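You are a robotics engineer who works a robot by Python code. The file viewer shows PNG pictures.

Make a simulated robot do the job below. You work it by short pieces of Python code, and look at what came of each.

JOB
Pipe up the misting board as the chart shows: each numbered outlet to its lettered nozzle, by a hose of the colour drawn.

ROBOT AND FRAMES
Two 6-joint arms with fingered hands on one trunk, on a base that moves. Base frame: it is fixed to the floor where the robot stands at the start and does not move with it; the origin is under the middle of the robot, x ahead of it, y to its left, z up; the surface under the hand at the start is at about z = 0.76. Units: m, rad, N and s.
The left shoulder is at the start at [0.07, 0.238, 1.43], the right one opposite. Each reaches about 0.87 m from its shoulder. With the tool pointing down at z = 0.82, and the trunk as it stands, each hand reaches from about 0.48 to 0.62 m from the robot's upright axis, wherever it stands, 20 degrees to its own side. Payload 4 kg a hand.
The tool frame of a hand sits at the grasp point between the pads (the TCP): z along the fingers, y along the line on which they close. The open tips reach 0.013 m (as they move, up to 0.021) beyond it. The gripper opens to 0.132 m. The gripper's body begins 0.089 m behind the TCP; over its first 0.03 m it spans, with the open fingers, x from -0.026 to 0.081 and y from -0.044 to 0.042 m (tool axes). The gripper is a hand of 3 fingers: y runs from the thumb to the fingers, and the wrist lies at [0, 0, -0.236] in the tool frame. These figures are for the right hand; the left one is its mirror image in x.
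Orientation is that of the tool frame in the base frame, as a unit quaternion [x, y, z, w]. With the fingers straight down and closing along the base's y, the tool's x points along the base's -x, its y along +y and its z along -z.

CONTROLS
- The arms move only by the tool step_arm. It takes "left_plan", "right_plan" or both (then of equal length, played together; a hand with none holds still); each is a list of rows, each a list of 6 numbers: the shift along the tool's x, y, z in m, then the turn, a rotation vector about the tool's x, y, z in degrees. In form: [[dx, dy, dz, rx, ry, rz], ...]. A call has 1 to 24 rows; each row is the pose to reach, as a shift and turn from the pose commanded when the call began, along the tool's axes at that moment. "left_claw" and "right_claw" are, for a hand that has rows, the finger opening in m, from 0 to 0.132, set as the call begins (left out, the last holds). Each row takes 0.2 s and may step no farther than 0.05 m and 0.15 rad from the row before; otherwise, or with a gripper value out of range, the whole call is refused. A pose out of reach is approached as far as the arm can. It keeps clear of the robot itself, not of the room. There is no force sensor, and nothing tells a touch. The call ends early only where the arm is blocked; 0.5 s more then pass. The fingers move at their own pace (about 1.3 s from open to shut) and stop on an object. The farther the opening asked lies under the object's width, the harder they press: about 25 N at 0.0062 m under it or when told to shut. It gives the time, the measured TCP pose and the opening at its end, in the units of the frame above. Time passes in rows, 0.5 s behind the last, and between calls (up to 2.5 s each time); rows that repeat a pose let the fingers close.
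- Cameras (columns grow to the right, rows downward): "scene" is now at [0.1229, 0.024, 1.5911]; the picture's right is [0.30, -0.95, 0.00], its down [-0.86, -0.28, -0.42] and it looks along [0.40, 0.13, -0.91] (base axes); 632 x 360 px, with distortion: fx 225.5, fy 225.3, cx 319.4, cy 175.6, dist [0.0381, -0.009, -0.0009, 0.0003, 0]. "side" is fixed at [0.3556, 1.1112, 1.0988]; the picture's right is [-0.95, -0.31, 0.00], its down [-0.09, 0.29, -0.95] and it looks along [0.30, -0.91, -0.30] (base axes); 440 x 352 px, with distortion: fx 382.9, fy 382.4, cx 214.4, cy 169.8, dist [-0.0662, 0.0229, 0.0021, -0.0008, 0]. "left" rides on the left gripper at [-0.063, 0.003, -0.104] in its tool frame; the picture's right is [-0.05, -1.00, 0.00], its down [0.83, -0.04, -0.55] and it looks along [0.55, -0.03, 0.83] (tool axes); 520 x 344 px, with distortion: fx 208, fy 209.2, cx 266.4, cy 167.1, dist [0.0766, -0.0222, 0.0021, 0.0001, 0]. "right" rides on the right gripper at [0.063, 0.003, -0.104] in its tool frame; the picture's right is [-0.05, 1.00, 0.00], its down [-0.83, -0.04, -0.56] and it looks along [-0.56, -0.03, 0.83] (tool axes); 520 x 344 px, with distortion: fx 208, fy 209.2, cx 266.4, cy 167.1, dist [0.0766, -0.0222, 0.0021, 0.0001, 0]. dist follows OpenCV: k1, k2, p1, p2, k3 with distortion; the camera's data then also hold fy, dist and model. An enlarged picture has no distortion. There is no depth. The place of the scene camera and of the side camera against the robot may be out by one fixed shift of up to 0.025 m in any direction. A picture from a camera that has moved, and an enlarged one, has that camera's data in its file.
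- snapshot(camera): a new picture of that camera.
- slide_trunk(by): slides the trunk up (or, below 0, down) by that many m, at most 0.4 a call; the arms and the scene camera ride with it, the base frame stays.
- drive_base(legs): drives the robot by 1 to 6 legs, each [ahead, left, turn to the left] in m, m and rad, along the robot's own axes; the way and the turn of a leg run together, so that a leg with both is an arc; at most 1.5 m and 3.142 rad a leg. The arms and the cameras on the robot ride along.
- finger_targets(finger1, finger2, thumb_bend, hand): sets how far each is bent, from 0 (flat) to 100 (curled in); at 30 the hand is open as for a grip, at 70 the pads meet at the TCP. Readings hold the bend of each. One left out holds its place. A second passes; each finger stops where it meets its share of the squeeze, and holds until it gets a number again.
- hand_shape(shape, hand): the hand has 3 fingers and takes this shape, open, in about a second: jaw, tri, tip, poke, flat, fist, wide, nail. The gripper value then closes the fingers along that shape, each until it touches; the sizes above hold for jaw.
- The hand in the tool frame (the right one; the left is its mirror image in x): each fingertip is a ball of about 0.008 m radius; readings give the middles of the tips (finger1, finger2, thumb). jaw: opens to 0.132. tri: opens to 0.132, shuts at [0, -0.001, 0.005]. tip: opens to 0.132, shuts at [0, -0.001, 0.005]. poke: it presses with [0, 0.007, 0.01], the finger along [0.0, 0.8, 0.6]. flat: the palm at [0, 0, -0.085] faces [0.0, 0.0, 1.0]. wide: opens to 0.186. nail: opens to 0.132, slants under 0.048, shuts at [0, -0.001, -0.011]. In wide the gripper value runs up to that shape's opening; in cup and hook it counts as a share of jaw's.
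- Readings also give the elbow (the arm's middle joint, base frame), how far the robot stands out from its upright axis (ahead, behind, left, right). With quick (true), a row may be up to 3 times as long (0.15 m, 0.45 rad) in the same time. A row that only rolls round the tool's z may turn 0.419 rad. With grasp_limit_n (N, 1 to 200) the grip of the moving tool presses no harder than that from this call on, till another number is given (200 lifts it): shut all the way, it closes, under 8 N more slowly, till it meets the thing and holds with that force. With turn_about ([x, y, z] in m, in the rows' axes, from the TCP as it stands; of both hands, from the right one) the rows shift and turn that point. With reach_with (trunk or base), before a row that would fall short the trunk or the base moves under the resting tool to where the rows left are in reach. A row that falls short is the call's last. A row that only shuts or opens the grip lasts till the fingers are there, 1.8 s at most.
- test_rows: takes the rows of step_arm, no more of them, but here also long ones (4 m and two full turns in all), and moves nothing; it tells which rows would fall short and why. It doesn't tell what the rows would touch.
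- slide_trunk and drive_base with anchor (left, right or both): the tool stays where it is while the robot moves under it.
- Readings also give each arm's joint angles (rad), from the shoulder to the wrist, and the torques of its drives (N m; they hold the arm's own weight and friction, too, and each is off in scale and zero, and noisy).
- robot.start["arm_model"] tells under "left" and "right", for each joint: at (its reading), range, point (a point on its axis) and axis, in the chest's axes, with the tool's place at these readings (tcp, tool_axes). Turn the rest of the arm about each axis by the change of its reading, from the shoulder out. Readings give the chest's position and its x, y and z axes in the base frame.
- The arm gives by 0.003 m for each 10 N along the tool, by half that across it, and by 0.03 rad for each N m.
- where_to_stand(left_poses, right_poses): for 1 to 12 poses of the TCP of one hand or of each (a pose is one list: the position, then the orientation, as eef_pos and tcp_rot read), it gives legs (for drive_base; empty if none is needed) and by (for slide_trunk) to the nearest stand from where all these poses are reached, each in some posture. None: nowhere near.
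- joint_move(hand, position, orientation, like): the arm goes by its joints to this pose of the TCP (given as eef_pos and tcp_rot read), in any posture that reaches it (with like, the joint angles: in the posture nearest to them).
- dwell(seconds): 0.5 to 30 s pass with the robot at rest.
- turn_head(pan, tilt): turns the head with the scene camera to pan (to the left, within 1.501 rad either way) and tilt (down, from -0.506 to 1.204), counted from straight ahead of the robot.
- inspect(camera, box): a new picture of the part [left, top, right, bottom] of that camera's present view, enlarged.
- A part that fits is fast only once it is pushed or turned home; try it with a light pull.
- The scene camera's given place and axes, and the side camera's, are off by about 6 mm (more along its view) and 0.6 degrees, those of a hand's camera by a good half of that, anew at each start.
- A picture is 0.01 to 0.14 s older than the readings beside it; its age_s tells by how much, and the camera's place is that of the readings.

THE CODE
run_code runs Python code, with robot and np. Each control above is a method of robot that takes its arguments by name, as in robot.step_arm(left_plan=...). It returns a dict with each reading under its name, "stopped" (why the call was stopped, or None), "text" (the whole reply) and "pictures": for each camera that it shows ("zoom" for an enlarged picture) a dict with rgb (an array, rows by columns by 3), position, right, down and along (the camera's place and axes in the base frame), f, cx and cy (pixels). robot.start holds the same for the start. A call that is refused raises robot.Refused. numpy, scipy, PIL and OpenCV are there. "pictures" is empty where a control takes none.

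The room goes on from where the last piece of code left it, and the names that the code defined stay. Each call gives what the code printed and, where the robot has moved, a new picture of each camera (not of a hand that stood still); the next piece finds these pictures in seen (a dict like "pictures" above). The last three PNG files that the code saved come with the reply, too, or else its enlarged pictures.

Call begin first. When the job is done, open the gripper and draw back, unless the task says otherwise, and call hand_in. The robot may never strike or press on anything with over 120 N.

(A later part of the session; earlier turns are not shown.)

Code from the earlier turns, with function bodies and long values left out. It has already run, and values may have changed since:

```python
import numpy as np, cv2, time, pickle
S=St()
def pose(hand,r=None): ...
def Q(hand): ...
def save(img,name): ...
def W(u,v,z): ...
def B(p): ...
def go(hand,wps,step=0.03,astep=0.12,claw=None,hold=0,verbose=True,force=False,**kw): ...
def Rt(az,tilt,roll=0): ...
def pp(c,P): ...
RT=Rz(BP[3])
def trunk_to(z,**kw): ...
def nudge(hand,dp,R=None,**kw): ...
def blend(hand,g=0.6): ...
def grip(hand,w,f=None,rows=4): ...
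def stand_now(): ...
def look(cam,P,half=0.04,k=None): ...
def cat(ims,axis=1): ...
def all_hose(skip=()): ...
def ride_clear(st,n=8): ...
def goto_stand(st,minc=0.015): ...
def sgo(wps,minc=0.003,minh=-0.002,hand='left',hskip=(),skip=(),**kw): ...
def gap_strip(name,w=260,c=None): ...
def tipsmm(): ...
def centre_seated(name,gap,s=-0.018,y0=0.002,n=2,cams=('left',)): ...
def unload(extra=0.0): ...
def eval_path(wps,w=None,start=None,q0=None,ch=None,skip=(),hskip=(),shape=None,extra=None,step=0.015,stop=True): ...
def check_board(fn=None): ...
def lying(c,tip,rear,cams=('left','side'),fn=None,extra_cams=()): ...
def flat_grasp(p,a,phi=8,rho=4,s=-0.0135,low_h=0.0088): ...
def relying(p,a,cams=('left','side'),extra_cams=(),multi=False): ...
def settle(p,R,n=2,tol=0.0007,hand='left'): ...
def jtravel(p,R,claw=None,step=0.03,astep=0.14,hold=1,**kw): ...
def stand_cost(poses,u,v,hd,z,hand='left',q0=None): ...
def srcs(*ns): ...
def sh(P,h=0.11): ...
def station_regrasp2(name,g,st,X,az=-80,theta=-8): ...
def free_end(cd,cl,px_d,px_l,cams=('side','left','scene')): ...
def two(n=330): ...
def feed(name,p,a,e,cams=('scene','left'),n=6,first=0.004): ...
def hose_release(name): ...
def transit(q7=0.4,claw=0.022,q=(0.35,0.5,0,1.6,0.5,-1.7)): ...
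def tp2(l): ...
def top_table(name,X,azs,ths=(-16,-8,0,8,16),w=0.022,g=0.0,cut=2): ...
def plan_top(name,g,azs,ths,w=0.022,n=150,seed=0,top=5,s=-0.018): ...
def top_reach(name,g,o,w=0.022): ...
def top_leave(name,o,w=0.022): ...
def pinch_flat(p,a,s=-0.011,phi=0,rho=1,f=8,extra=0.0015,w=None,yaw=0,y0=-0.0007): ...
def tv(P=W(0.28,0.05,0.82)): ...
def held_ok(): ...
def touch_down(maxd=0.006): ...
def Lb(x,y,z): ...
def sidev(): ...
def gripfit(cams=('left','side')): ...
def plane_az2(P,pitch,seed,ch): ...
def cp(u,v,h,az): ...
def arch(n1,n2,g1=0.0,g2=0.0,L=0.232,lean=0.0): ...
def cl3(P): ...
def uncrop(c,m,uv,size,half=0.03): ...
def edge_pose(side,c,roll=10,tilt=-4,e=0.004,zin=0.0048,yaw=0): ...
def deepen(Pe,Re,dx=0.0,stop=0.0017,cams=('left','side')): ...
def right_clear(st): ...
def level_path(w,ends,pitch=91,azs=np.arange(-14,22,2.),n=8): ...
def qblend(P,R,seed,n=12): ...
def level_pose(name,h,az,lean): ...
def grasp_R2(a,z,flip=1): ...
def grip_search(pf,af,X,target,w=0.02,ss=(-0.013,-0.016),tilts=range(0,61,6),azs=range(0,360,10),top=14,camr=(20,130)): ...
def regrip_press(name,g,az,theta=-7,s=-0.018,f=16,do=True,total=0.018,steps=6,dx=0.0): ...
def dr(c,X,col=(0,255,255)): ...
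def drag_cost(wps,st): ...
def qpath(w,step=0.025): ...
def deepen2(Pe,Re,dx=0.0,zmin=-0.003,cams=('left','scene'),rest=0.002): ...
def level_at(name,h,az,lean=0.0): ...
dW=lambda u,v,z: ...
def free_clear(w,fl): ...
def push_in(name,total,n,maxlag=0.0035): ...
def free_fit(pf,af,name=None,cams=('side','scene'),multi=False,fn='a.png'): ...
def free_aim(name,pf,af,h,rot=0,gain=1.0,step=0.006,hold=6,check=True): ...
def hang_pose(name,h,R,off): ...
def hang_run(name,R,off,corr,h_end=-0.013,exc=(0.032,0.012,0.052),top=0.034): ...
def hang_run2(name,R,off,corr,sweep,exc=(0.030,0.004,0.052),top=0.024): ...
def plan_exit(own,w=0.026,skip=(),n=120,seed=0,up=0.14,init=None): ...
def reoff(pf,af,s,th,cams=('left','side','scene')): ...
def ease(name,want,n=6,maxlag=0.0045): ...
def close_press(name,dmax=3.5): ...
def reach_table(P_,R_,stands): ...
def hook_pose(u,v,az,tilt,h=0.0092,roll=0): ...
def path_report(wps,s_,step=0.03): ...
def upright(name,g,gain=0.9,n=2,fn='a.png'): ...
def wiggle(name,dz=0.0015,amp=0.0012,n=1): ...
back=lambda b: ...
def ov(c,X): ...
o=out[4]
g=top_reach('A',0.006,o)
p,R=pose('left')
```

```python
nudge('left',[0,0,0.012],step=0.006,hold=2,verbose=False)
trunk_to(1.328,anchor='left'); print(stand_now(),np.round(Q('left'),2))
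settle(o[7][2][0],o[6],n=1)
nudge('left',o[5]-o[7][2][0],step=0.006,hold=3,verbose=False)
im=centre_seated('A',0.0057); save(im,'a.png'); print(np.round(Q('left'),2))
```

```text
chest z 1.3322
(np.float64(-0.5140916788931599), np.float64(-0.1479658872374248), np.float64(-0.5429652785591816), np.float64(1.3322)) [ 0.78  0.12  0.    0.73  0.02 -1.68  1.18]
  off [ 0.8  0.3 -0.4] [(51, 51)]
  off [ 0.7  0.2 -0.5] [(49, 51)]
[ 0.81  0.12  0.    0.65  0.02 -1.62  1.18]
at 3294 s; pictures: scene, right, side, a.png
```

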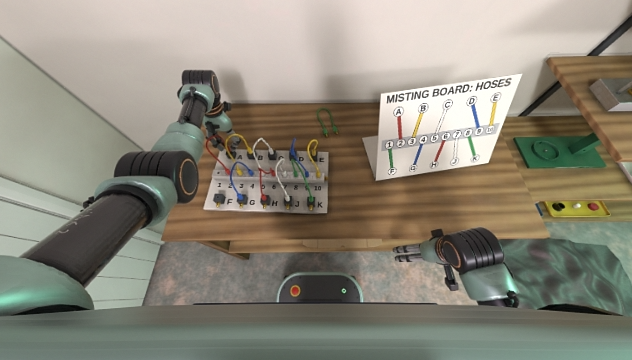

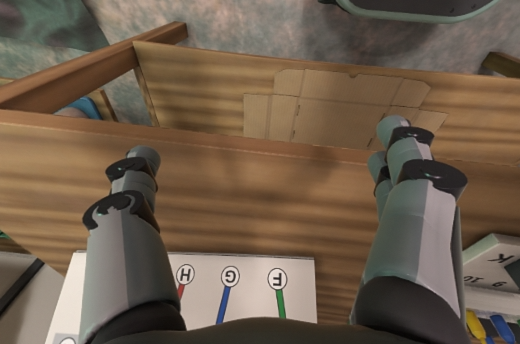

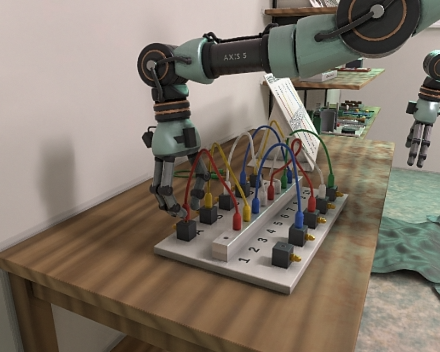

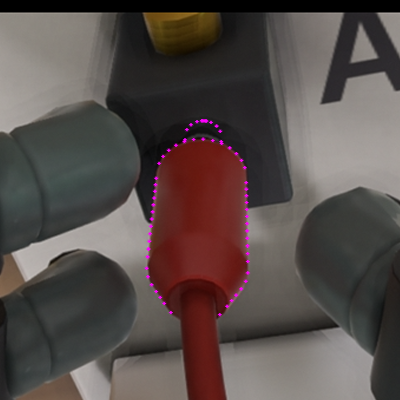

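```python
close_press('A'); print(tipsmm())
```

```text
grip 0.0037 [70.0, 69.0, 68.0] [[-12.2, 8.3, 5.4], [12.4, 10.6, 5.0], [0.1, -11.1, 3.7]]
  down 0.9 mm  F [-0.5  0.1 -3.9] [[-12.3, 7.2, 5.0], [11.9, 8.9, 4.5], [-0.6, -9.9, 3.3]]
  down 1.7 mm  F [ 0.2 -0.5 -6.6] [[-12.3, 7.2, 5.0], [11.9, 8.9, 4.5], [-0.6, -9.9, 3.3]]
  down 2.8 mm  F [-0.4  0.7 -9.3] [[-12.1, 5.0, 4.4], [11.9, 8.9, 4.5], [-0.6, -9.9, 3.3]]
  down 6.2 mm  F [  2.6   0.7 -11.2] [[-12.1, 5.0, 4.4], [11.9, 8.9, 4.5], [-0.6, -9.9, 3.3]]
  down 7.4 mm  F [  4.6   2.6 -11.8] [[-11.6, -0.3, 2.0], [12.2, 10.0, 5.0], [0.0, -8.4, 2.7]]
  down 11.9 mm  F [  5.1   2.3 -15.5] [[-12.0, -2.0, 2.2], [12.2, 10.0, 5.0], [-0.4, -8.9, 1.7]]
lag 4.3 tips above top [11.5 12.8 13.9]
[[-12.0, -2.0, 2.2], [12.2, 10.0, 5.0], [-0.4, -8.9, 1.7]]
at 3303 s; pictures: scene, left, side, b.png, a.png
```

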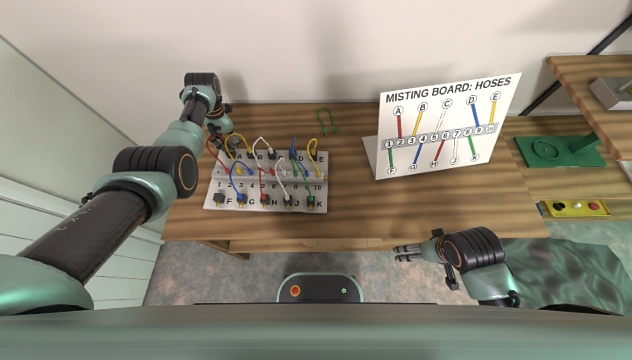

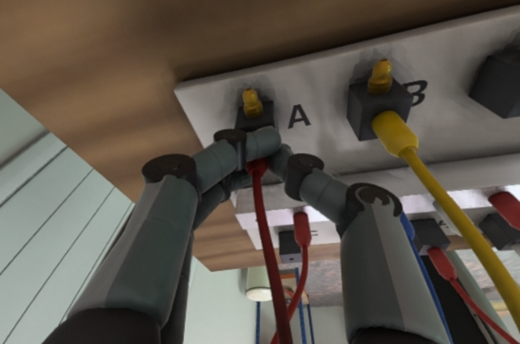

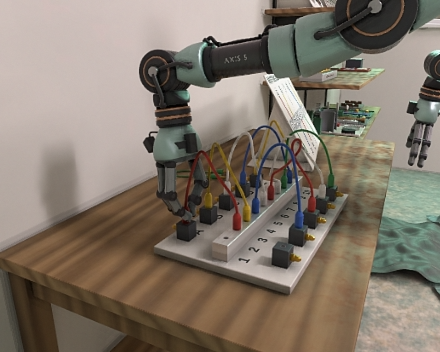

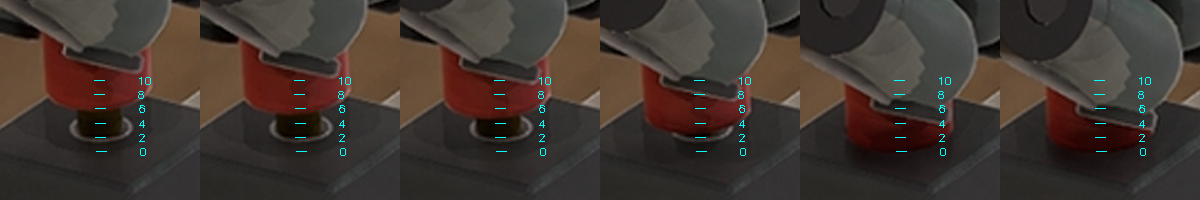

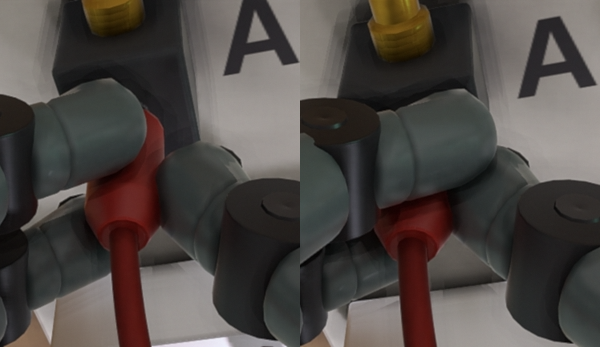

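```python
top_leave('A',o)
HOSES['2']=HOSES.pop('cur')
cs_=check_board()
save(cat([gap_strip('A',260),gap_strip('2',260),gap_strip('B',260),gap_strip('3',260)]),'a.png'); save(cs_['rgb'],'b.png')
```

```text
grip 0.0216 [63.0, 63.0, 64.0] [[-12.2, 20.0, 5.7], [12.8, 18.7, 4.8], [-0.5, -20.0, 3.5]]
lag 0.002802362552561333
board shift [-14.   20.1] turn -2.64 [(2, [-0.0, -0.0])]
at 3313 s; pictures: scene, left, side, a.png, b.png
```

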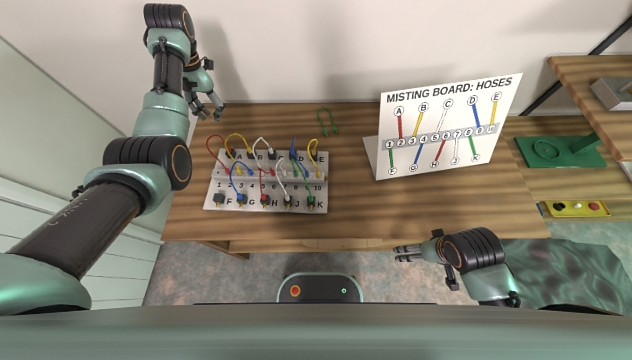

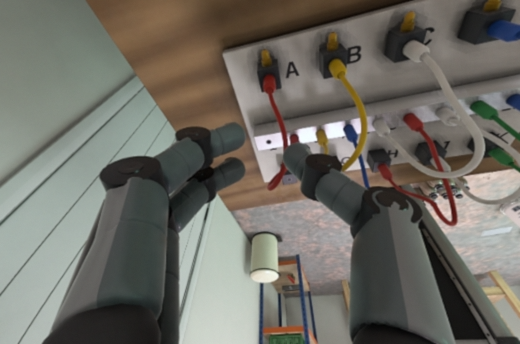

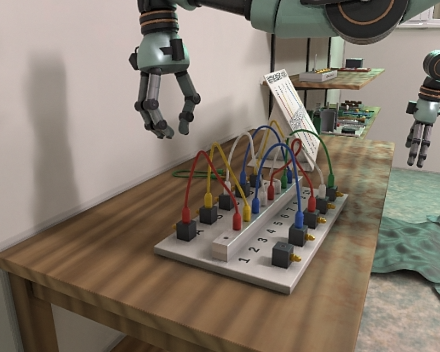

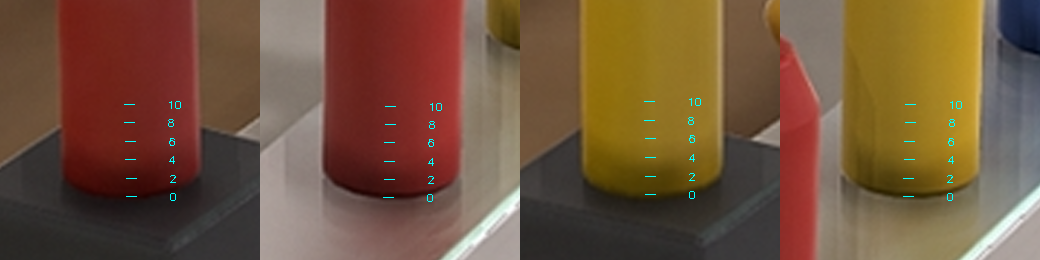

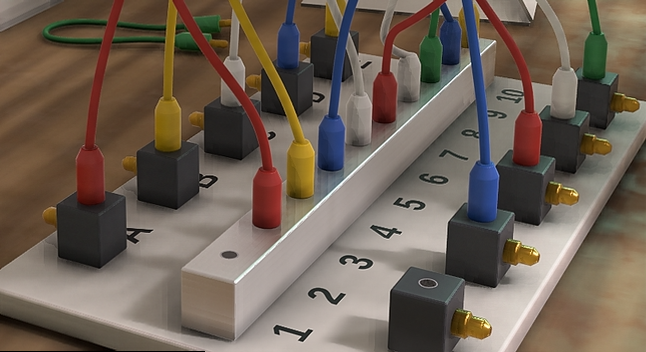

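```python
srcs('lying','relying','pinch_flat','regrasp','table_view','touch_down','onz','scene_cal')
Pg=W(0.25,-0.19,0.765)
c1=look('scene',Pg,0.1); c2=look('side',Pg,0.1)
save(cat([c1['rgb'],c2['rgb']]),'a.png')
```

```text
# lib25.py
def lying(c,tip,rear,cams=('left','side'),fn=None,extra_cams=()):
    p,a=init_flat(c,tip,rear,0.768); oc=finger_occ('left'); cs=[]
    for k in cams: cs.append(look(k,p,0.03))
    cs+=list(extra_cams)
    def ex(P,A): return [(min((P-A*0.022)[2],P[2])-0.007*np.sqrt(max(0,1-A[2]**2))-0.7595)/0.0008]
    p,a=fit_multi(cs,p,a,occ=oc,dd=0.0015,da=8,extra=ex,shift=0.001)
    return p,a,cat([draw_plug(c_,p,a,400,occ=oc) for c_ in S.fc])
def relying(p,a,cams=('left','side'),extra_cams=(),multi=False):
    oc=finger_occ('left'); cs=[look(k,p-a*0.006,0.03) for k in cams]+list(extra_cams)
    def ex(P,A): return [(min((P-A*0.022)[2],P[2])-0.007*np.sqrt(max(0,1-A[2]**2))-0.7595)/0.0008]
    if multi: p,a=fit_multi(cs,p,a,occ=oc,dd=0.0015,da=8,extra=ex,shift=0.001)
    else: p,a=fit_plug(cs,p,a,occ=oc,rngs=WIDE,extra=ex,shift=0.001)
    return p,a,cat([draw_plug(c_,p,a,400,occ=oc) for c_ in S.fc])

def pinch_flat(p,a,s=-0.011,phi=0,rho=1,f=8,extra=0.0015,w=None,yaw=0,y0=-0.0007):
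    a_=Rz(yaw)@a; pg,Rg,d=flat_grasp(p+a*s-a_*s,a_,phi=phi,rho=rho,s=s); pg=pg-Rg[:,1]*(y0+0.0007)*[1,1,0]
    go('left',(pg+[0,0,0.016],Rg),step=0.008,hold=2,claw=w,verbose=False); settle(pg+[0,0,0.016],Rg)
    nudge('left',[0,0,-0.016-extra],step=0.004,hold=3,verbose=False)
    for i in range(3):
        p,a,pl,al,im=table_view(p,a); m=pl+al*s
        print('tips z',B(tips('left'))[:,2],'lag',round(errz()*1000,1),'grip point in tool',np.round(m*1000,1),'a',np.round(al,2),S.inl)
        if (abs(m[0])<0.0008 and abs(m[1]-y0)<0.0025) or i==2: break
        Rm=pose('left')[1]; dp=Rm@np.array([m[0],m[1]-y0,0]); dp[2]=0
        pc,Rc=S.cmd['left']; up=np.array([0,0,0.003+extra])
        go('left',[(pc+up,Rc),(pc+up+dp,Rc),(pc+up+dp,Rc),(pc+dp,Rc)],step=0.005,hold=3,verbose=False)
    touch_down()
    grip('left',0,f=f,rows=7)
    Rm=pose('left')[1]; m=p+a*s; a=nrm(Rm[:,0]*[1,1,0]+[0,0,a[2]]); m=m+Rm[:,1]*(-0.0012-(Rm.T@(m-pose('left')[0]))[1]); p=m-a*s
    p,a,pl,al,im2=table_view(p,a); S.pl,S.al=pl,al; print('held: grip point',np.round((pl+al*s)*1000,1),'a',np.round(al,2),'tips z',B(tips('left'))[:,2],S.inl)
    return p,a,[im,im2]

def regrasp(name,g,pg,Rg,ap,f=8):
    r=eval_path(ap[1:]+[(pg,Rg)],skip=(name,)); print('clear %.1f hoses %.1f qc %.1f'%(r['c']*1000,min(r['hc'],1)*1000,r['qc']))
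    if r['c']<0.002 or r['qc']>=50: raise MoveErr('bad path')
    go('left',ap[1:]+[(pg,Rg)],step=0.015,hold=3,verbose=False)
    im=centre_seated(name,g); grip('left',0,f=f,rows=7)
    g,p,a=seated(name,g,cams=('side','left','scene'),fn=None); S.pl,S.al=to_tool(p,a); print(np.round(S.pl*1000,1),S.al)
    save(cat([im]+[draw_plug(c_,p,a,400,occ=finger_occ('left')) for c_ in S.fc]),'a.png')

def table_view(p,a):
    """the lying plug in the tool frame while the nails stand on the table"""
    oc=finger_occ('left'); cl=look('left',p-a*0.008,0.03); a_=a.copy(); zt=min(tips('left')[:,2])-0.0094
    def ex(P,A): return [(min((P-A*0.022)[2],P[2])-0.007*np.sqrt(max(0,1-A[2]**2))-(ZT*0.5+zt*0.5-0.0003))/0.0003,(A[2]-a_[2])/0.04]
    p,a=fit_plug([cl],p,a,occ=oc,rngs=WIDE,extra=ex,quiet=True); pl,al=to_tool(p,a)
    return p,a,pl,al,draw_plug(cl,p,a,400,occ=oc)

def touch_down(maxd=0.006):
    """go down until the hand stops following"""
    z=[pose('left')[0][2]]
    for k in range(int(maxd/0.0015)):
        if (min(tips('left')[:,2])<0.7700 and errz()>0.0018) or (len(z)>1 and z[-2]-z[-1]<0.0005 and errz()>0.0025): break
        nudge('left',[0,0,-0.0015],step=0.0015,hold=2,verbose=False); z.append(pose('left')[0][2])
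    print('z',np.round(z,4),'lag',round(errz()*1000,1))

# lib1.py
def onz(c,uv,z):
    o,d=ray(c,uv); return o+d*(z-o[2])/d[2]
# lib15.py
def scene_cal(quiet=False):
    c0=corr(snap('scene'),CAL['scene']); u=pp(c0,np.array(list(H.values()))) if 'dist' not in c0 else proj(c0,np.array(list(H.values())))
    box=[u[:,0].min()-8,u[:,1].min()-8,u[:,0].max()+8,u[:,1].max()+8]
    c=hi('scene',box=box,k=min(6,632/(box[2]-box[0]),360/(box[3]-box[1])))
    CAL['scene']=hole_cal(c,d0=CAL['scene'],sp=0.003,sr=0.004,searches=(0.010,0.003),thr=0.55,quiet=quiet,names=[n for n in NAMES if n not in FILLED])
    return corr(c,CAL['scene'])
at 3313 s; pictures: a.png
```

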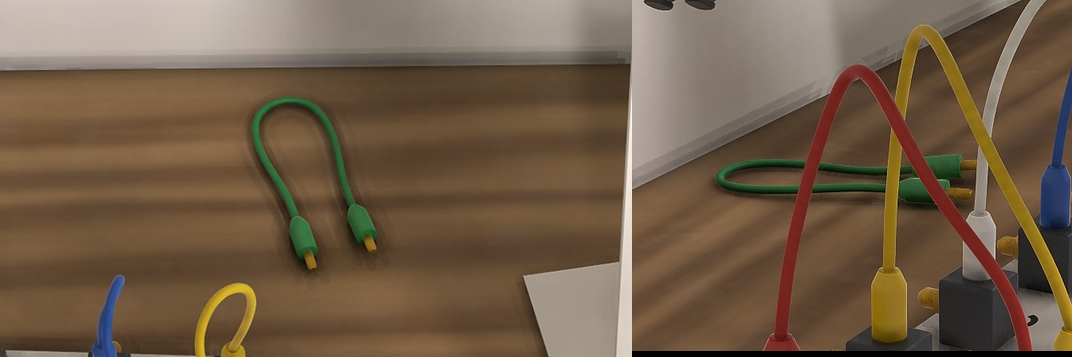

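```python
pL,aL,imL=lying(c1,(311,267),(297,218),cams=('scene','side'))
pR,aR,imR=lying(c1,(371,250),(355,205),cams=('scene','side'))
print(B(pL),aL@RT,B(pR),aR@RT)
save(cat([imL,imR]),'a.png')
stands=[(-0.505,v,hd,z) for v in(-0.3,-0.38,-0.46) for hd in(-25,-35,-45,-55) for z in(1.24,1.27,1.30)]
for nm,(p_,a_) in dict(L=(pL,aL),R=(pR,aR)).items():
    pg,Rg,d=flat_grasp(p_,a_,phi=0,rho=1,s=-0.011); print(nm,B(pg),np.degrees(np.arctan2(*(-Rg[:,0]@RT)[[1,0]])))
    for r in reach_table(pg-[0,0,0.006],Rg,stands)[:6]: print('  ',r)
```

```text
score 5.88 plug B [ 0.1856 -0.1833  0.767 ] axis [-0.969 -0.246 -0.011] inl [(64, 67), (16, 22)] shift [[-0.4, -0.1]]
score 5.97 plug B [ 0.1968 -0.2226  0.7696] axis [-0.958 -0.258  0.129] inl [(67, 69), (22, 31)] shift [[-0.3, -0.1]]
[ 0.1856 -0.1833  0.767 ] [-0.9692 -0.2459 -0.0107] [ 0.1968 -0.2226  0.7696] [-0.9575 -0.2579  0.129 ]
L [ 0.1962 -0.1807  0.774 ] 14.23457552772295
   (0.0, (-0.505, -0.3, -25, 1.27), array([ 0.64,  0.31,  0.  ,  0.87,  0.23, -1.54,  2.06]), np.float64(0.071), np.float64(0.032), np.float64(0.125))
   (0.0, (-0.505, -0.3, -25, 1.3), array([ 0.67,  0.29,  0.  ,  0.72,  0.21, -1.43,  2.04]), np.float64(0.071), np.float64(0.05), np.float64(0.131))
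   (0.0, (-0.505, -0.3, -35, 1.27), array([ 0.4 ,  0.56,  0.  ,  1.1 ,  0.5 , -1.57,  2.19]), np.float64(0.071), np.float64(0.026), np.float64(0.177))
   (0.0, (-0.505, -0.3, -35, 1.3), array([ 0.42,  0.53,  0.  ,  0.99,  0.47, -1.49,  2.15]), np.float64(0.071), np.float64(0.039), np.float64(0.181))
   (0.0, (-0.505, -0.3, -45, 1.24), array([ 0.05,  0.93,  0.  ,  1.33,  0.92, -1.49,  2.41]), np.float64(0.071), np.float64(0.041), np.float64(0.231))
   (0.0, (-0.505, -0.3, -45, 1.27), array([ 0.08,  0.86,  0.  ,  1.24,  0.86, -1.45,  2.36]), np.float64(0.071), np.float64(0.046), np.float64(0.232))
R [ 0.2075 -0.2198  0.774 ] 15.074579480038585
   (0.0, (-0.505, -0.3, -25, 1.24), array([ 0.73,  0.24,  0.  ,  0.84,  0.17, -1.59,  2.11]), np.float64(0.031), np.float64(0.034), np.float64(0.124))
   (0.0, (-0.505, -0.3, -25, 1.27), array([ 0.75,  0.23,  0.  ,  0.7 ,  0.16, -1.48,  2.09]), np.float64(0.031), np.float64(0.055), np.float64(0.125))
   (0.0, (-0.505, -0.3, -35, 1.27), array([ 0.51,  0.47,  0.  ,  1.  ,  0.4 , -1.57,  2.2 ]), np.float64(0.031), np.float64(0.032), np.float64(0.177))
   (0.0, (-0.505, -0.3, -35, 1.3), array([ 0.53,  0.45,  0.  ,  0.88,  0.37, -1.47,  2.17]), np.float64(0.031), np.float64(0.053), np.float64(0.181))
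   (0.0, (-0.505, -0.3, -45, 1.24), array([ 0.2 ,  0.81,  0.  ,  1.26,  0.77, -1.57,  2.4 ]), np.float64(0.031), np.float64(0.024), np.float64(0.231))
   (0.0, (-0.505, -0.3, -45, 1.27), array([ 0.22,  0.75,  0.  ,  1.17,  0.72, -1.51,  2.35]), np.float64(0.031), np.float64(0.036), np.float64(0.232))
at 3313 s; pictures: a.png
```

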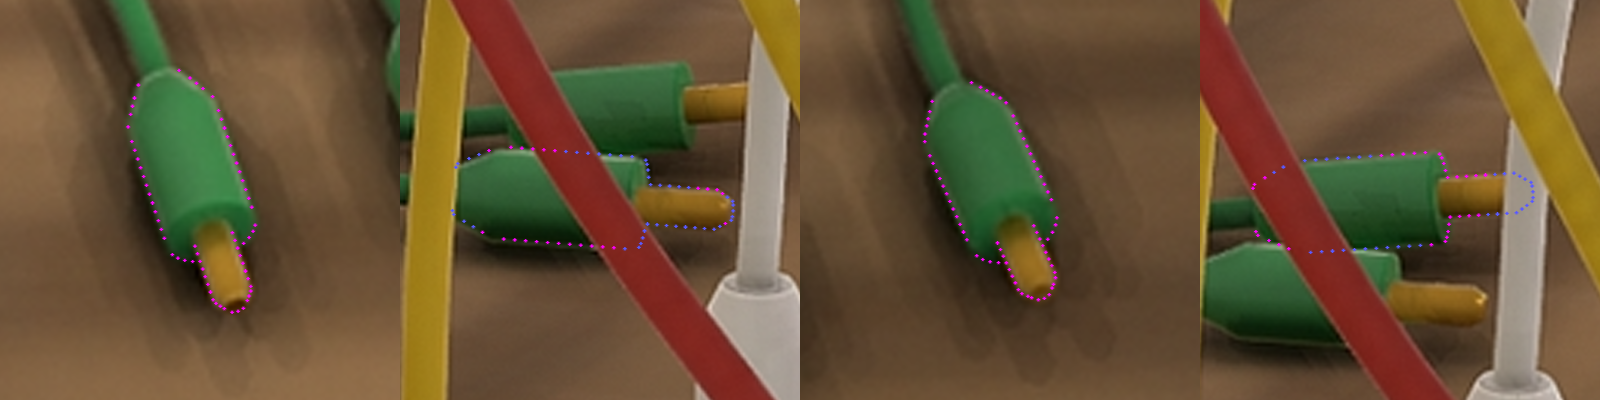

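```python
pg,Rg,d=flat_grasp(pR,aR,phi=0,rho=1,s=-0.011)
Pe,Re=edge_pose('back',-0.19,tilt=-6,e=0.0022); print(B(Pe))
hp=all_hose()
w1=[(pg-[0,0,0.006],Rg),(pg+dW(-0.01,0.0,0.004),Rt(-15,0)),(W(0.18,-0.21,0.779),Rt(-45,0))]
w2=[(W(0.18,-0.21,0.779),Rt(-45,0)),(W(0.15,-0.195,0.781),Rt(-80,-3)),(Pe+[0,0,0.008],Re),(Pe-[0,0,0.005],Re)]
res=[]
for v in(-0.3,-0.36,-0.42,-0.48):
    for hd in(-25,-32,-40):
        for z in(1.27,1.30):
            s_=(-0.505,v,hd,z); r1=path_report(w1,s_,step=0.05); r2=path_report(w2,s_,step=0.05); res.append((r1[0]+r2[0],r1,r2))
res.sort(key=lambda t:t[0])
for r in res[:6]: print(r[1],'\n    ',r[2])
```

```text
[ 0.0961 -0.1755  0.7869]
(0.0, (-0.505, -0.3, -32, 1.3), array([ 0.44,  0.37,  0.  ,  0.79,  0.29, -1.55,  1.15]), array([ 0.61,  0.42,  0.  ,  1.07,  0.38, -1.45,  2.13]), np.float64(0.031), np.float64(0.041)) 
     (0.0, (-0.505, -0.3, -32, 1.3), array([ 0.26,  0.42,  0.  ,  1.07,  0.37, -1.84,  0.39]), array([ 0.44,  0.46,  0.  ,  1.35,  0.42, -1.55,  1.15]), np.float64(0.049), np.float64(0.032))
(0.0, (-0.505, -0.3, -40, 1.27), array([ 0.22,  0.61,  0.  ,  1.1 ,  0.55, -1.58,  1.31]), array([ 0.37,  0.68,  0.  ,  1.3 ,  0.66, -1.56,  2.27]), np.float64(0.031), np.float64(0.03)) 
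     (0.0, (-0.505, -0.3, -40, 1.27), array([ 0.04,  0.68,  0.  ,  1.3 ,  0.66, -1.79,  0.6 ]), array([ 0.22,  0.77,  0.  ,  1.54,  0.79, -1.58,  1.31]), np.float64(0.049), np.float64(0.03))
(0.0, (-0.505, -0.3, -40, 1.3), array([ 0.24,  0.57,  0.  ,  0.99,  0.51, -1.52,  1.27]), array([ 0.4 ,  0.63,  0.  ,  1.21,  0.62, -1.47,  2.23]), np.float64(0.031), np.float64(0.042)) 
     (0.0, (-0.505, -0.3, -40, 1.3), array([ 0.05,  0.63,  0.  ,  1.21,  0.62, -1.74,  0.55]), array([ 0.24,  0.71,  0.  ,  1.46,  0.72, -1.52,  1.27]), np.float64(0.049), np.float64(0.038))
(0.0, (-0.505, -0.36, -25, 1.3), array([ 0.54,  0.32,  0.  ,  0.62,  0.23, -1.52,  1.01]), array([ 0.72,  0.37,  0.  ,  0.95,  0.31, -1.39,  2.01]), np.float64(0.031), np.float64(0.052)) 
     (0.0, (-0.505, -0.36, -25, 1.3), array([ 0.34,  0.37,  0.  ,  0.95,  0.3 , -1.83,  0.24]), array([ 0.54,  0.41,  0.  ,  1.26,  0.33, -1.52,  1.01]), np.float64(0.049), np.float64(0.037))
(0.0, (-0.505, -0.36, -32, 1.27), array([ 0.35,  0.51,  0.  ,  0.97,  0.43, -1.61,  1.14]), array([ 0.5 ,  0.58,  0.  ,  1.2 ,  0.54, -1.55,  2.11]), np.float64(0.031), np.float64(0.032)) 
     (0.0, (-0.505, -0.36, -32, 1.27), array([ 0.17,  0.58,  0.  ,  1.2 ,  0.54, -1.85,  0.41]), array([ 0.35,  0.66,  0.  ,  1.46,  0.63, -1.61,  1.14]), np.float64(0.049), np.float64(0.029))
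(0.0, (-0.505, -0.36, -32, 1.3), array([ 0.36,  0.48,  0.  ,  0.85,  0.4 , -1.53,  1.11]), array([ 0.53,  0.54,  0.  ,  1.1 ,  0.51, -1.45,  2.08]), np.float64(0.031), np.float64(0.046)) 
     (0.0, (-0.505, -0.36, -32, 1.3), array([ 0.17,  0.54,  0.  ,  1.1 ,  0.51, -1.78,  0.37]), array([ 0.36,  0.61,  0.  ,  1.37,  0.57, -1.53,  1.11]), np.float64(0.049), np.float64(0.037))
at 3313 s; pictures: none, as the robot has not moved
```

```python
p,R=pose('left')
go('left',(p+[0,0,0.04],R),step=0.02,verbose=False)
trunk_to(1.36)
jtravel(W(-0.13,0.15,1.03),Rt(10,5),claw=0.022)
print(ride_clear((-0.505,-0.36,-32,1.36)))
goto_stand((-0.505,-0.36,-32,1.36))
print(stand_now(),B(pose('left')[0]),np.round(Q('left'),2))
```

```text
Traceback (most recent call last):
  File "code614", line 2, in <module>
    go('left',(p+[0,0,0.04],R),step=0.02,verbose=False)
    ~~^^^^^^^^^^^^^^^^^^^^^^^^^^^^^^^^^^^^^^^^^^^^^^^^^
MoveErr: left unreachable err 0.0137 margin 0.000 jump 0.07 q [ 0.9983  0.1357  0.      0.8378  0.0056 -2.0071  1.1488]
at 3313 s; pictures: none, as the robot has not moved
```

```python
trunk_to(1.37)
jtravel(W(-0.13,0.15,1.02),Rt(0,15),claw=0.022)
print(ride_clear((-0.505,-0.36,-32,1.37)))
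goto_stand((-0.505,-0.36,-32,1.37))
print(stand_now(),B(pose('left')[0]),np.round(Q('left'),2))
```

```text
chest z 1.3685
jroute try 0 clear 140.9 hoses 41.6 qc 0.00 [-0.15  0.66  0.    2.41  0.63 -1.85  2.07]
left B [-0.1301  0.1511  1.0218] err mm [-0.1  1.1  1.8] deg [-0.1   0.13  0.06] w 0.0224 q [-0.14  0.66  0.    2.41  0.62 -1.86  2.07]
[np.float64(0.08697487692283473), np.float64(0.060760659475125864)]
base B [-0.5032 -0.3629] hd -31.83
(np.float64(-0.5031524529747697), np.float64(-0.36289125413557954), np.float64(-31.82646089270213), np.float64(1.3686)) [-0.0174 -0.305   1.02  ] [-0.14  0.65  0.    2.41  0.62 -1.86  2.07]
at 3322 s; pictures: scene, right, left, side
```

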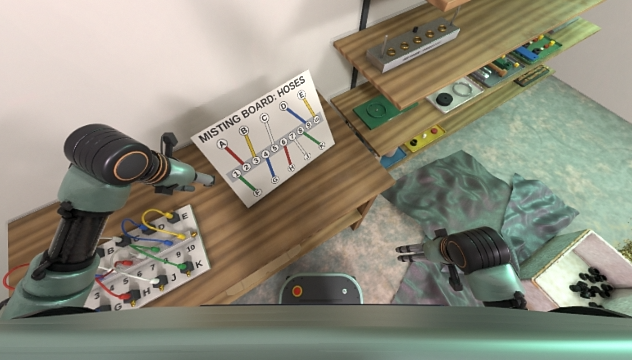

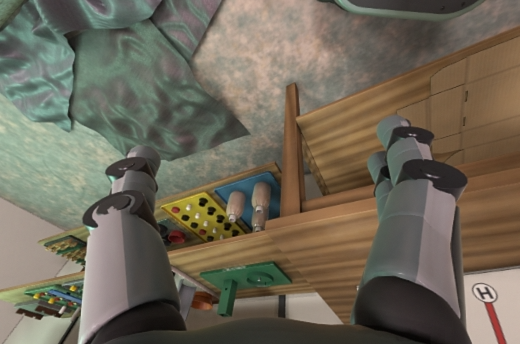

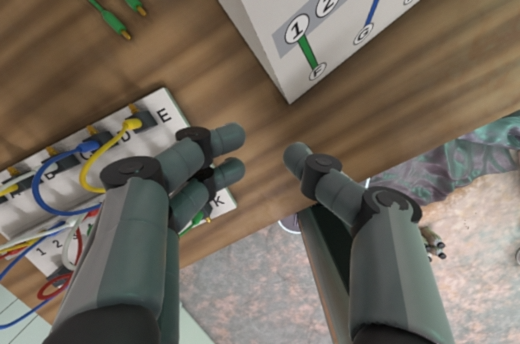

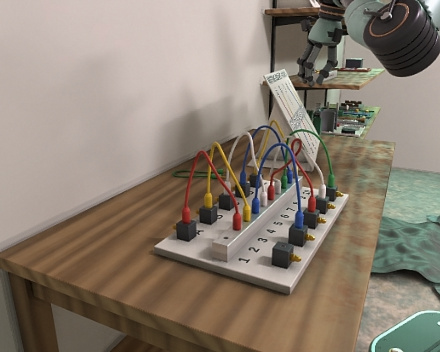

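```python
wps=[(W(0.06,-0.24,0.99),Rt(0,10)),(W(0.17,-0.215,0.92),Rt(12,5))]
r=eval_path(wps); print(r['c'],r['hc'],r['qc'],np.round(r['q'],2))
sgo(wps,step=0.03,hold=1)
trunk_to(1.305)
wps=[(pg+[0,0,0.04],Rg)]
r=eval_path(wps); print(r['c'],r['hc'],r['qc'],np.round(r['q'],2))
sgo(wps,step=0.015,hold=3,claw=0.02)
p,a,im=relying(pR,aR,cams=('left','side'),multi=True); save(im,'a.png')
```

```text
0.03173977953809673 0.0723416318251359 0 [ 0.26  0.63  0.    1.46  0.56 -1.67  2.26]
left B [ 0.1681 -0.2141  0.9193] err mm [-1.9  0.9 -0.7] deg [-0.18  0.16 -0.29] w 0.0224 q [ 0.25  0.63  0.    1.47  0.57 -1.68  2.26]
chest z 1.3054
0.02083455340469089 0.07574512951555358 0 [ 0.5   0.52  0.    1.02  0.43 -1.59  2.13]
left B [ 0.2074 -0.2187  0.8138] err mm [-0.1  1.1 -0.2] deg [ 0.05 -0.05  0.31] w 0.02 q [ 0.48  0.52  0.    1.04  0.44 -1.6   2.14]
score 4.58 plug B [ 0.1968 -0.2226  0.7685] axis [-0.958 -0.252  0.135] inl [(57, 70), (21, 32)] shift [[-0.7, 0.9]]
at 3328 s; pictures: scene, right, left, side, a.png
```

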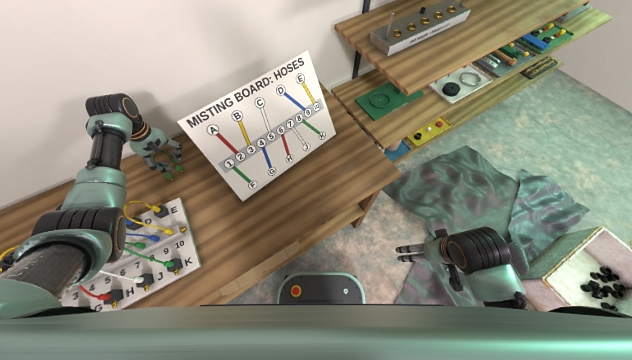

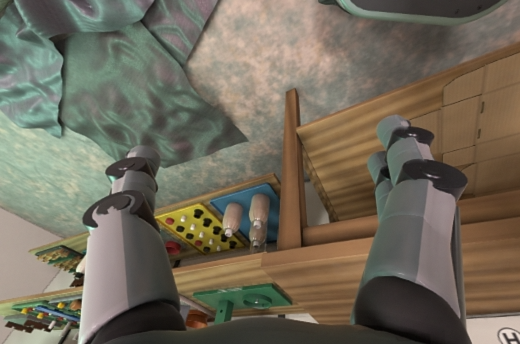

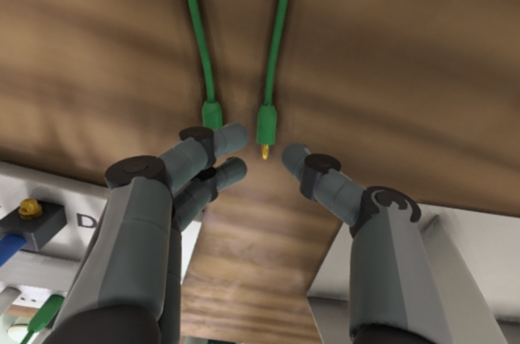

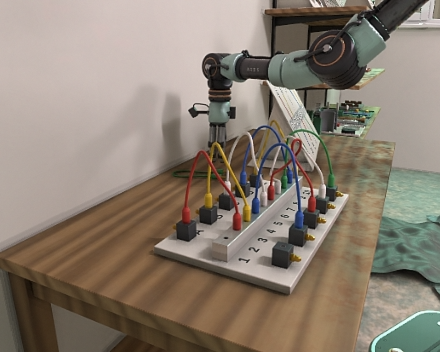

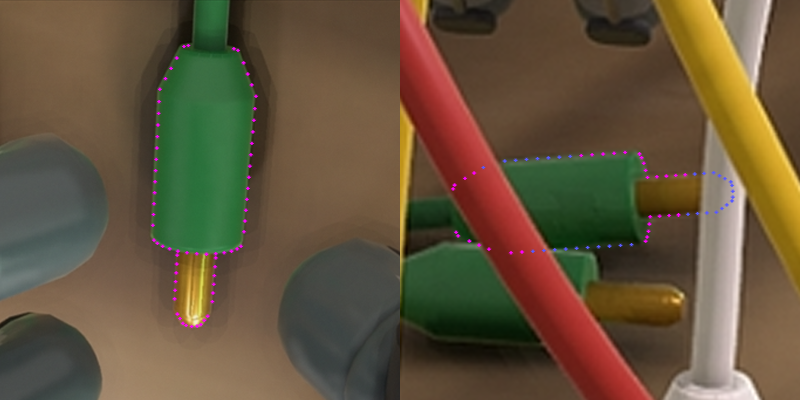

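```python
p,a,ims=pinch_flat(p,a,w=0.02); save(cat(ims),'a.png'); print(tipsmm())
```

```text
tips z [0.7699 0.7702 0.7708] lag 2.3 grip point in tool [1.2 0.2 7. ] a [ 0.99 -0.   -0.13] [(37, 68)]
tips z [0.7698 0.7702 0.7707] lag 2.2 grip point in tool [-0.1  0.1  7.1] a [ 0.99 -0.   -0.14] [(38, 70)]
z [0.7749] lag 2.2
grip 0.0123 [68.0, 67.0, 66.0] [[-11.5, 12.3, 4.7], [12.3, 13.3, 4.5], [0.2, -13.9, 3.0]]
held: grip point [-0.6 -0.8  5.9] a [ 0.99  0.05 -0.13] tips z [0.7689 0.7691 0.7702] [(31, 53)]
[[-11.5, 12.3, 4.7], [12.3, 13.3, 4.5], [0.2, -13.9, 3.0]]
at 3336 s; pictures: scene, left, side, a.png
```

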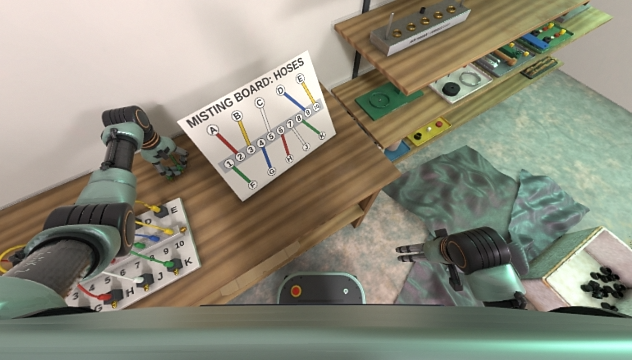

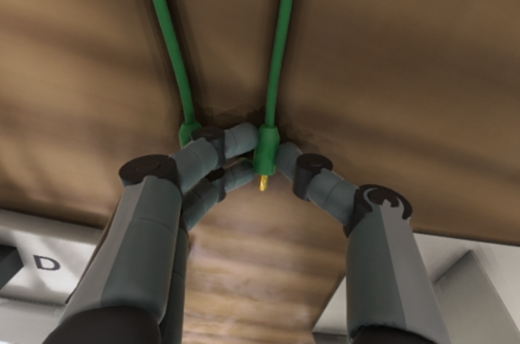

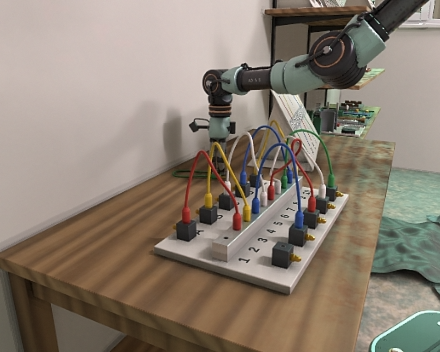

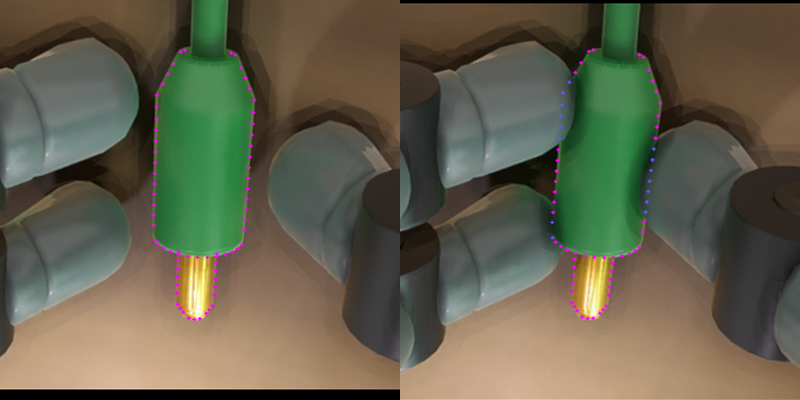

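```python
unload()
p0,R0=S.cmd['left']; pm=pose('left')[0]; print(B(pm),B(p0))
go('left',(np.r_[p0[:2],pm[2]+0.004],R0),step=0.002,hold=2,verbose=False)
i0=gripfit(('left',))
wps=[(W(0.19,-0.225,0.7795),Rt(5,0)),(W(0.175,-0.225,0.7795),Rt(-20,0)),(W(0.165,-0.218,0.7795),Rt(-45,0))]
sgo(wps,step=0.006,astep=0.05,hold=1)
i1=gripfit(('left',)); save(cat([i0,i1,look('scene',W(0.22,-0.22,0.77),0.11)['rgb']]),'a.png')
```

```text
[ 0.2073 -0.2193  0.7733] [ 0.2067 -0.2188  0.7734]
t 3337.6 w 0.0122 mid [ 1.1 -0.9  8.4] a [ 0.982  0.049 -0.181] [(37, 53)]
left B [ 0.1645 -0.2175  0.7793] err mm [-0.5  0.5 -0.2] deg [ 0.29 -0.22  0.19] w 0.0109 q [ 0.3   0.53  0.    1.2   0.5  -1.55  1.16]
t 3343.2 w 0.0109 mid [ 1.9 -1.1  9.9] a [ 0.983  0.059 -0.172] [(38, 53)]
at 3343 s; pictures: scene, left, side, a.png
```

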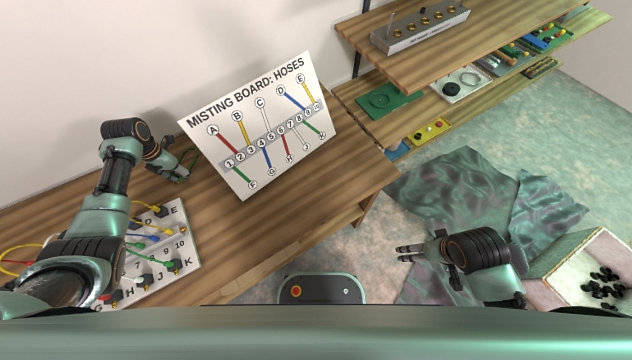

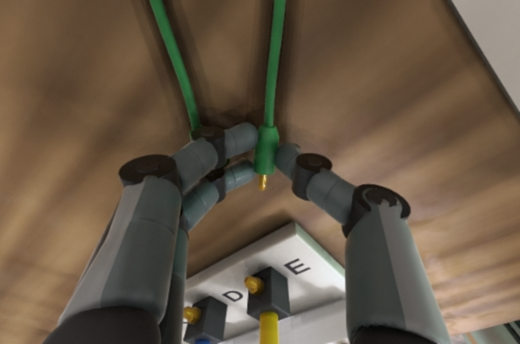

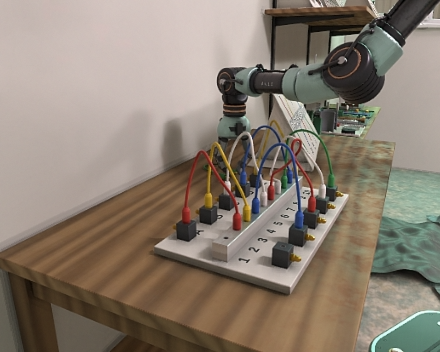

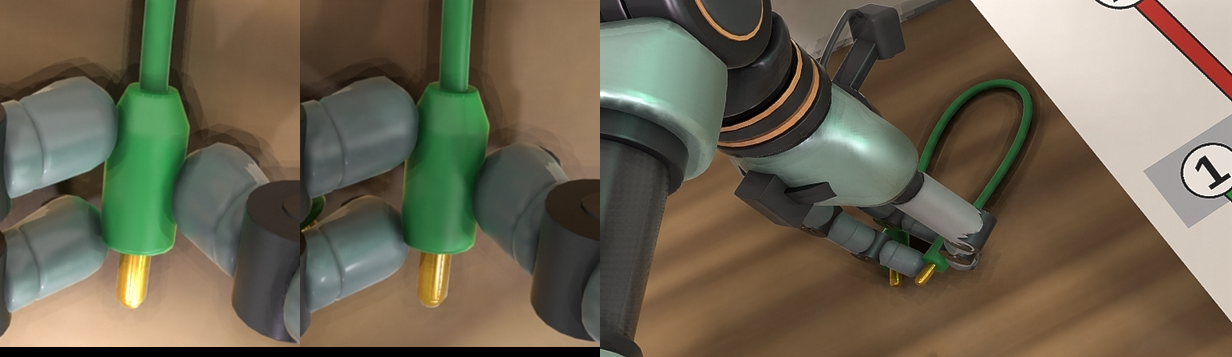

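```python
wps=[(W(0.153,-0.2,0.7785),Rt(-70,0)),(W(0.142,-0.178,0.7785),Rt(-91,0))]
r=eval_path(wps,w=0.02); print(r['c'],r['hc'],r['qc'])
sgo(wps,step=0.007,astep=0.06,hold=1)
i1=gripfit(('left',)); save(cat([i1,look('scene',W(0.16,-0.22,0.77),0.11)['rgb']]),'a.png')
```

```text
0.004000000000000006 0.03784360357695875 0
left B [ 0.1422 -0.1771  0.779 ] err mm [0.2 0.9 0.5] deg [0.16 0.01 0.41] w 0.011 q [ 0.16  0.64  0.    1.32  0.62 -1.52  0.39]
t 3346.7 w 0.011 mid [ 0.2 -1.   7.8] a [ 0.981  0.052 -0.187] [(34, 53)]
at 3347 s; pictures: scene, left, side, a.png
```

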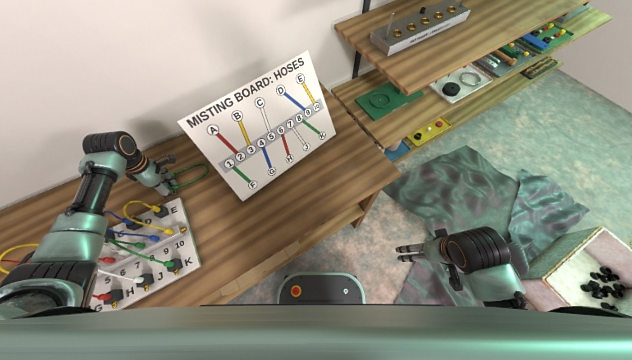

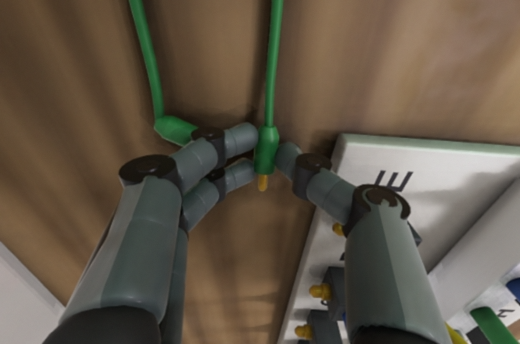

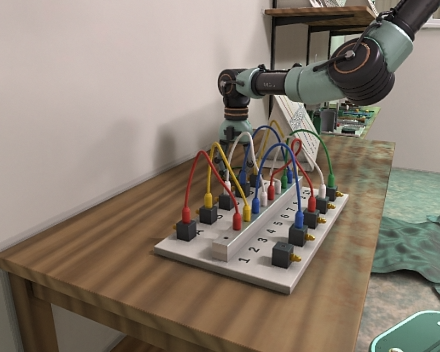

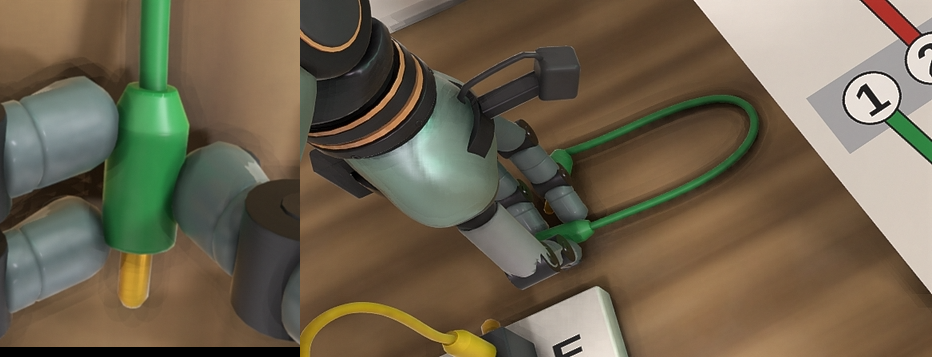

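```python
wps=[(W(0.128,-0.177,0.789),Rt(-92,-2)),(Pe+dW(0.018,0,0.010),Re),(Pe+[0,0,0.008],Re)]
r=eval_path(wps,w=0.011); print(r['c'],r['hc'],r['qc'])
sgo(wps,step=0.008,astep=0.06,hold=2,minc=0.002)
i1=gripfit(('left','scene')); save(cat([i1,look('scene',W(0.12,-0.2,0.77),0.07)['rgb']]),'a.png')
```

```text
0.007849562066519718 0.02580914066239626 0
left B [ 0.0934 -0.1751  0.795 ] err mm [-2.6  0.3  0.1] deg [0.26 0.02 0.3 ] w 0.011 q [ 0.16  0.6   0.    1.39  0.56 -1.78  0.4 ]
t 3349.2 w 0.011 mid [ 0.8 -0.9  8.5] a [ 0.975  0.038 -0.22 ] [(45, 52), (7, 22)]
at 3351 s; pictures: scene, left, side, a.png
```

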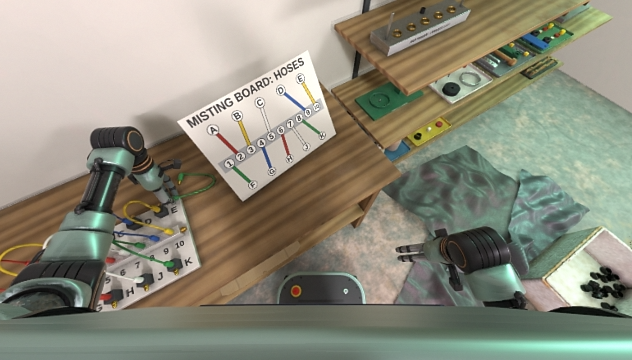

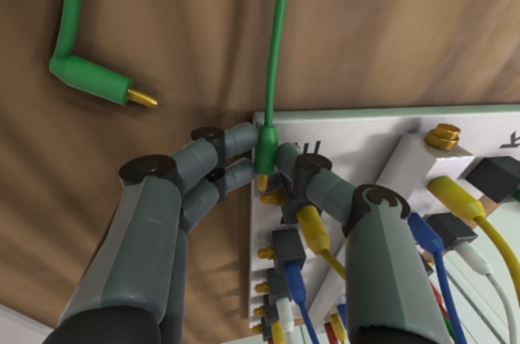

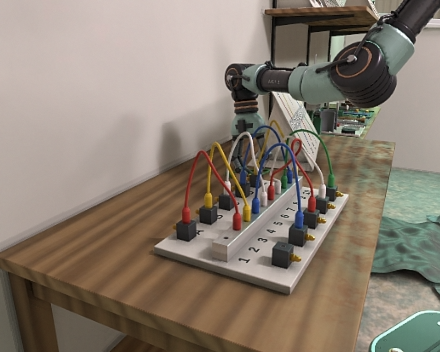

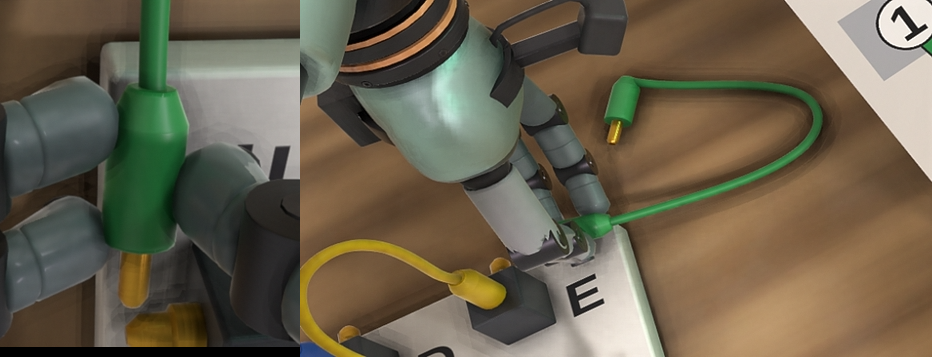

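```python
cl=look('left',Pe,0.035); im=cl['rgb'].copy()
E=np.array([Lb(0.119,c,0.7755) for c in np.linspace(-0.205,-0.15,23)]+[Lb(u,-0.205,0.7755) for u in np.linspace(0.119,0.09,12)])
for q in pp(cl,E): cv2.circle(im,(int(q[0]),int(q[1])),1,(255,0,255),-1)
save(cv2.resize(im,None,fx=1.6,fy=1.6),'a.png'); print((pose('left')[0]-Pe)@RT*1000)
```

```text
[-2.6477  0.3138  8.0593]
at 3351 s; pictures: a.png
```

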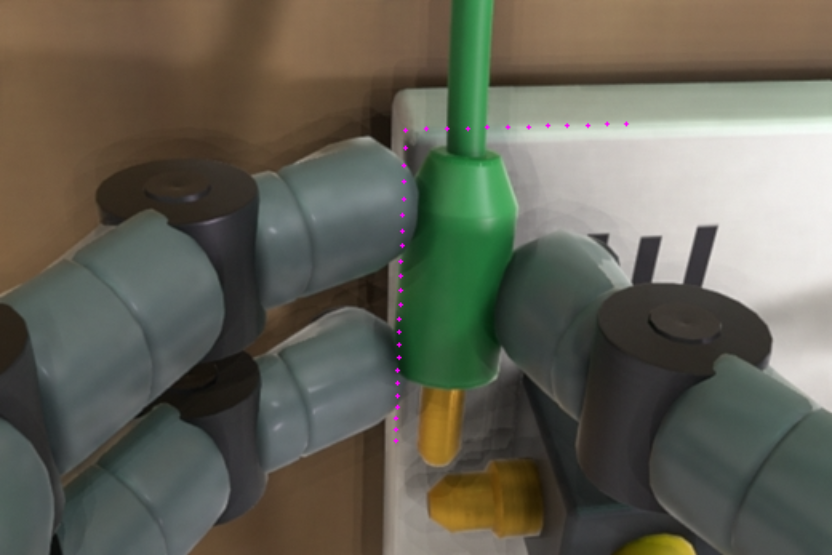

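```python
p,a=deepen2(Pe,Re,dx=0.002,zmin=-0.002,rest=0.002)
```

```text
[1.1848 0.3587 3.2593] 1.3
grip 0.0164 [65.0, 65.0, 65.0] [[-11.9, 16.1, 4.8], [12.3, 16.2, 5.1], [-0.3, -16.4, 4.3]]
above goal 2.4 lag 0.4 tips z [0.7806 0.7828 0.7879]
above goal -0.4 lag -1.1 tips z [0.7778 0.78   0.7851]
above goal -0.8 lag -0.2 tips z [0.7774 0.7796 0.7853]
above goal 0.9 lag 2.8 tips z [0.779  0.7813 0.787 ]
above goal 0.4 lag 3.6 tips z [0.7785 0.7808 0.7865]
grip 0.0098 [68.0, 69.0, 66.0] [[-12.8, 10.9, 5.2], [12.2, 10.1, 4.7], [-0.2, -14.8, 4.7]]
[0.1519 1.2207 0.4593] 3.7
plug B [ 0.0988 -0.1633  0.7904] axis [0.136 0.955 0.262] inl [(41, 54), (9, 24)] shift [[-0.2, -0.3]]
tool p [10.3 -1.3  2.4] a [ 0.9844  0.0486 -0.1692] theta 99.7 z at x=0: 4.2
tips s [-22.6   2.  -11.4] r [13.4 12.4 12.9]
mid [-0.5 -1.9  4.3] 0.009 [[-12.8, 10.9, 5.2], [12.2, 10.8, 5.0], [-0.2, -14.8, 4.7]]
at 3361 s; pictures: scene, left, side, a.png
```

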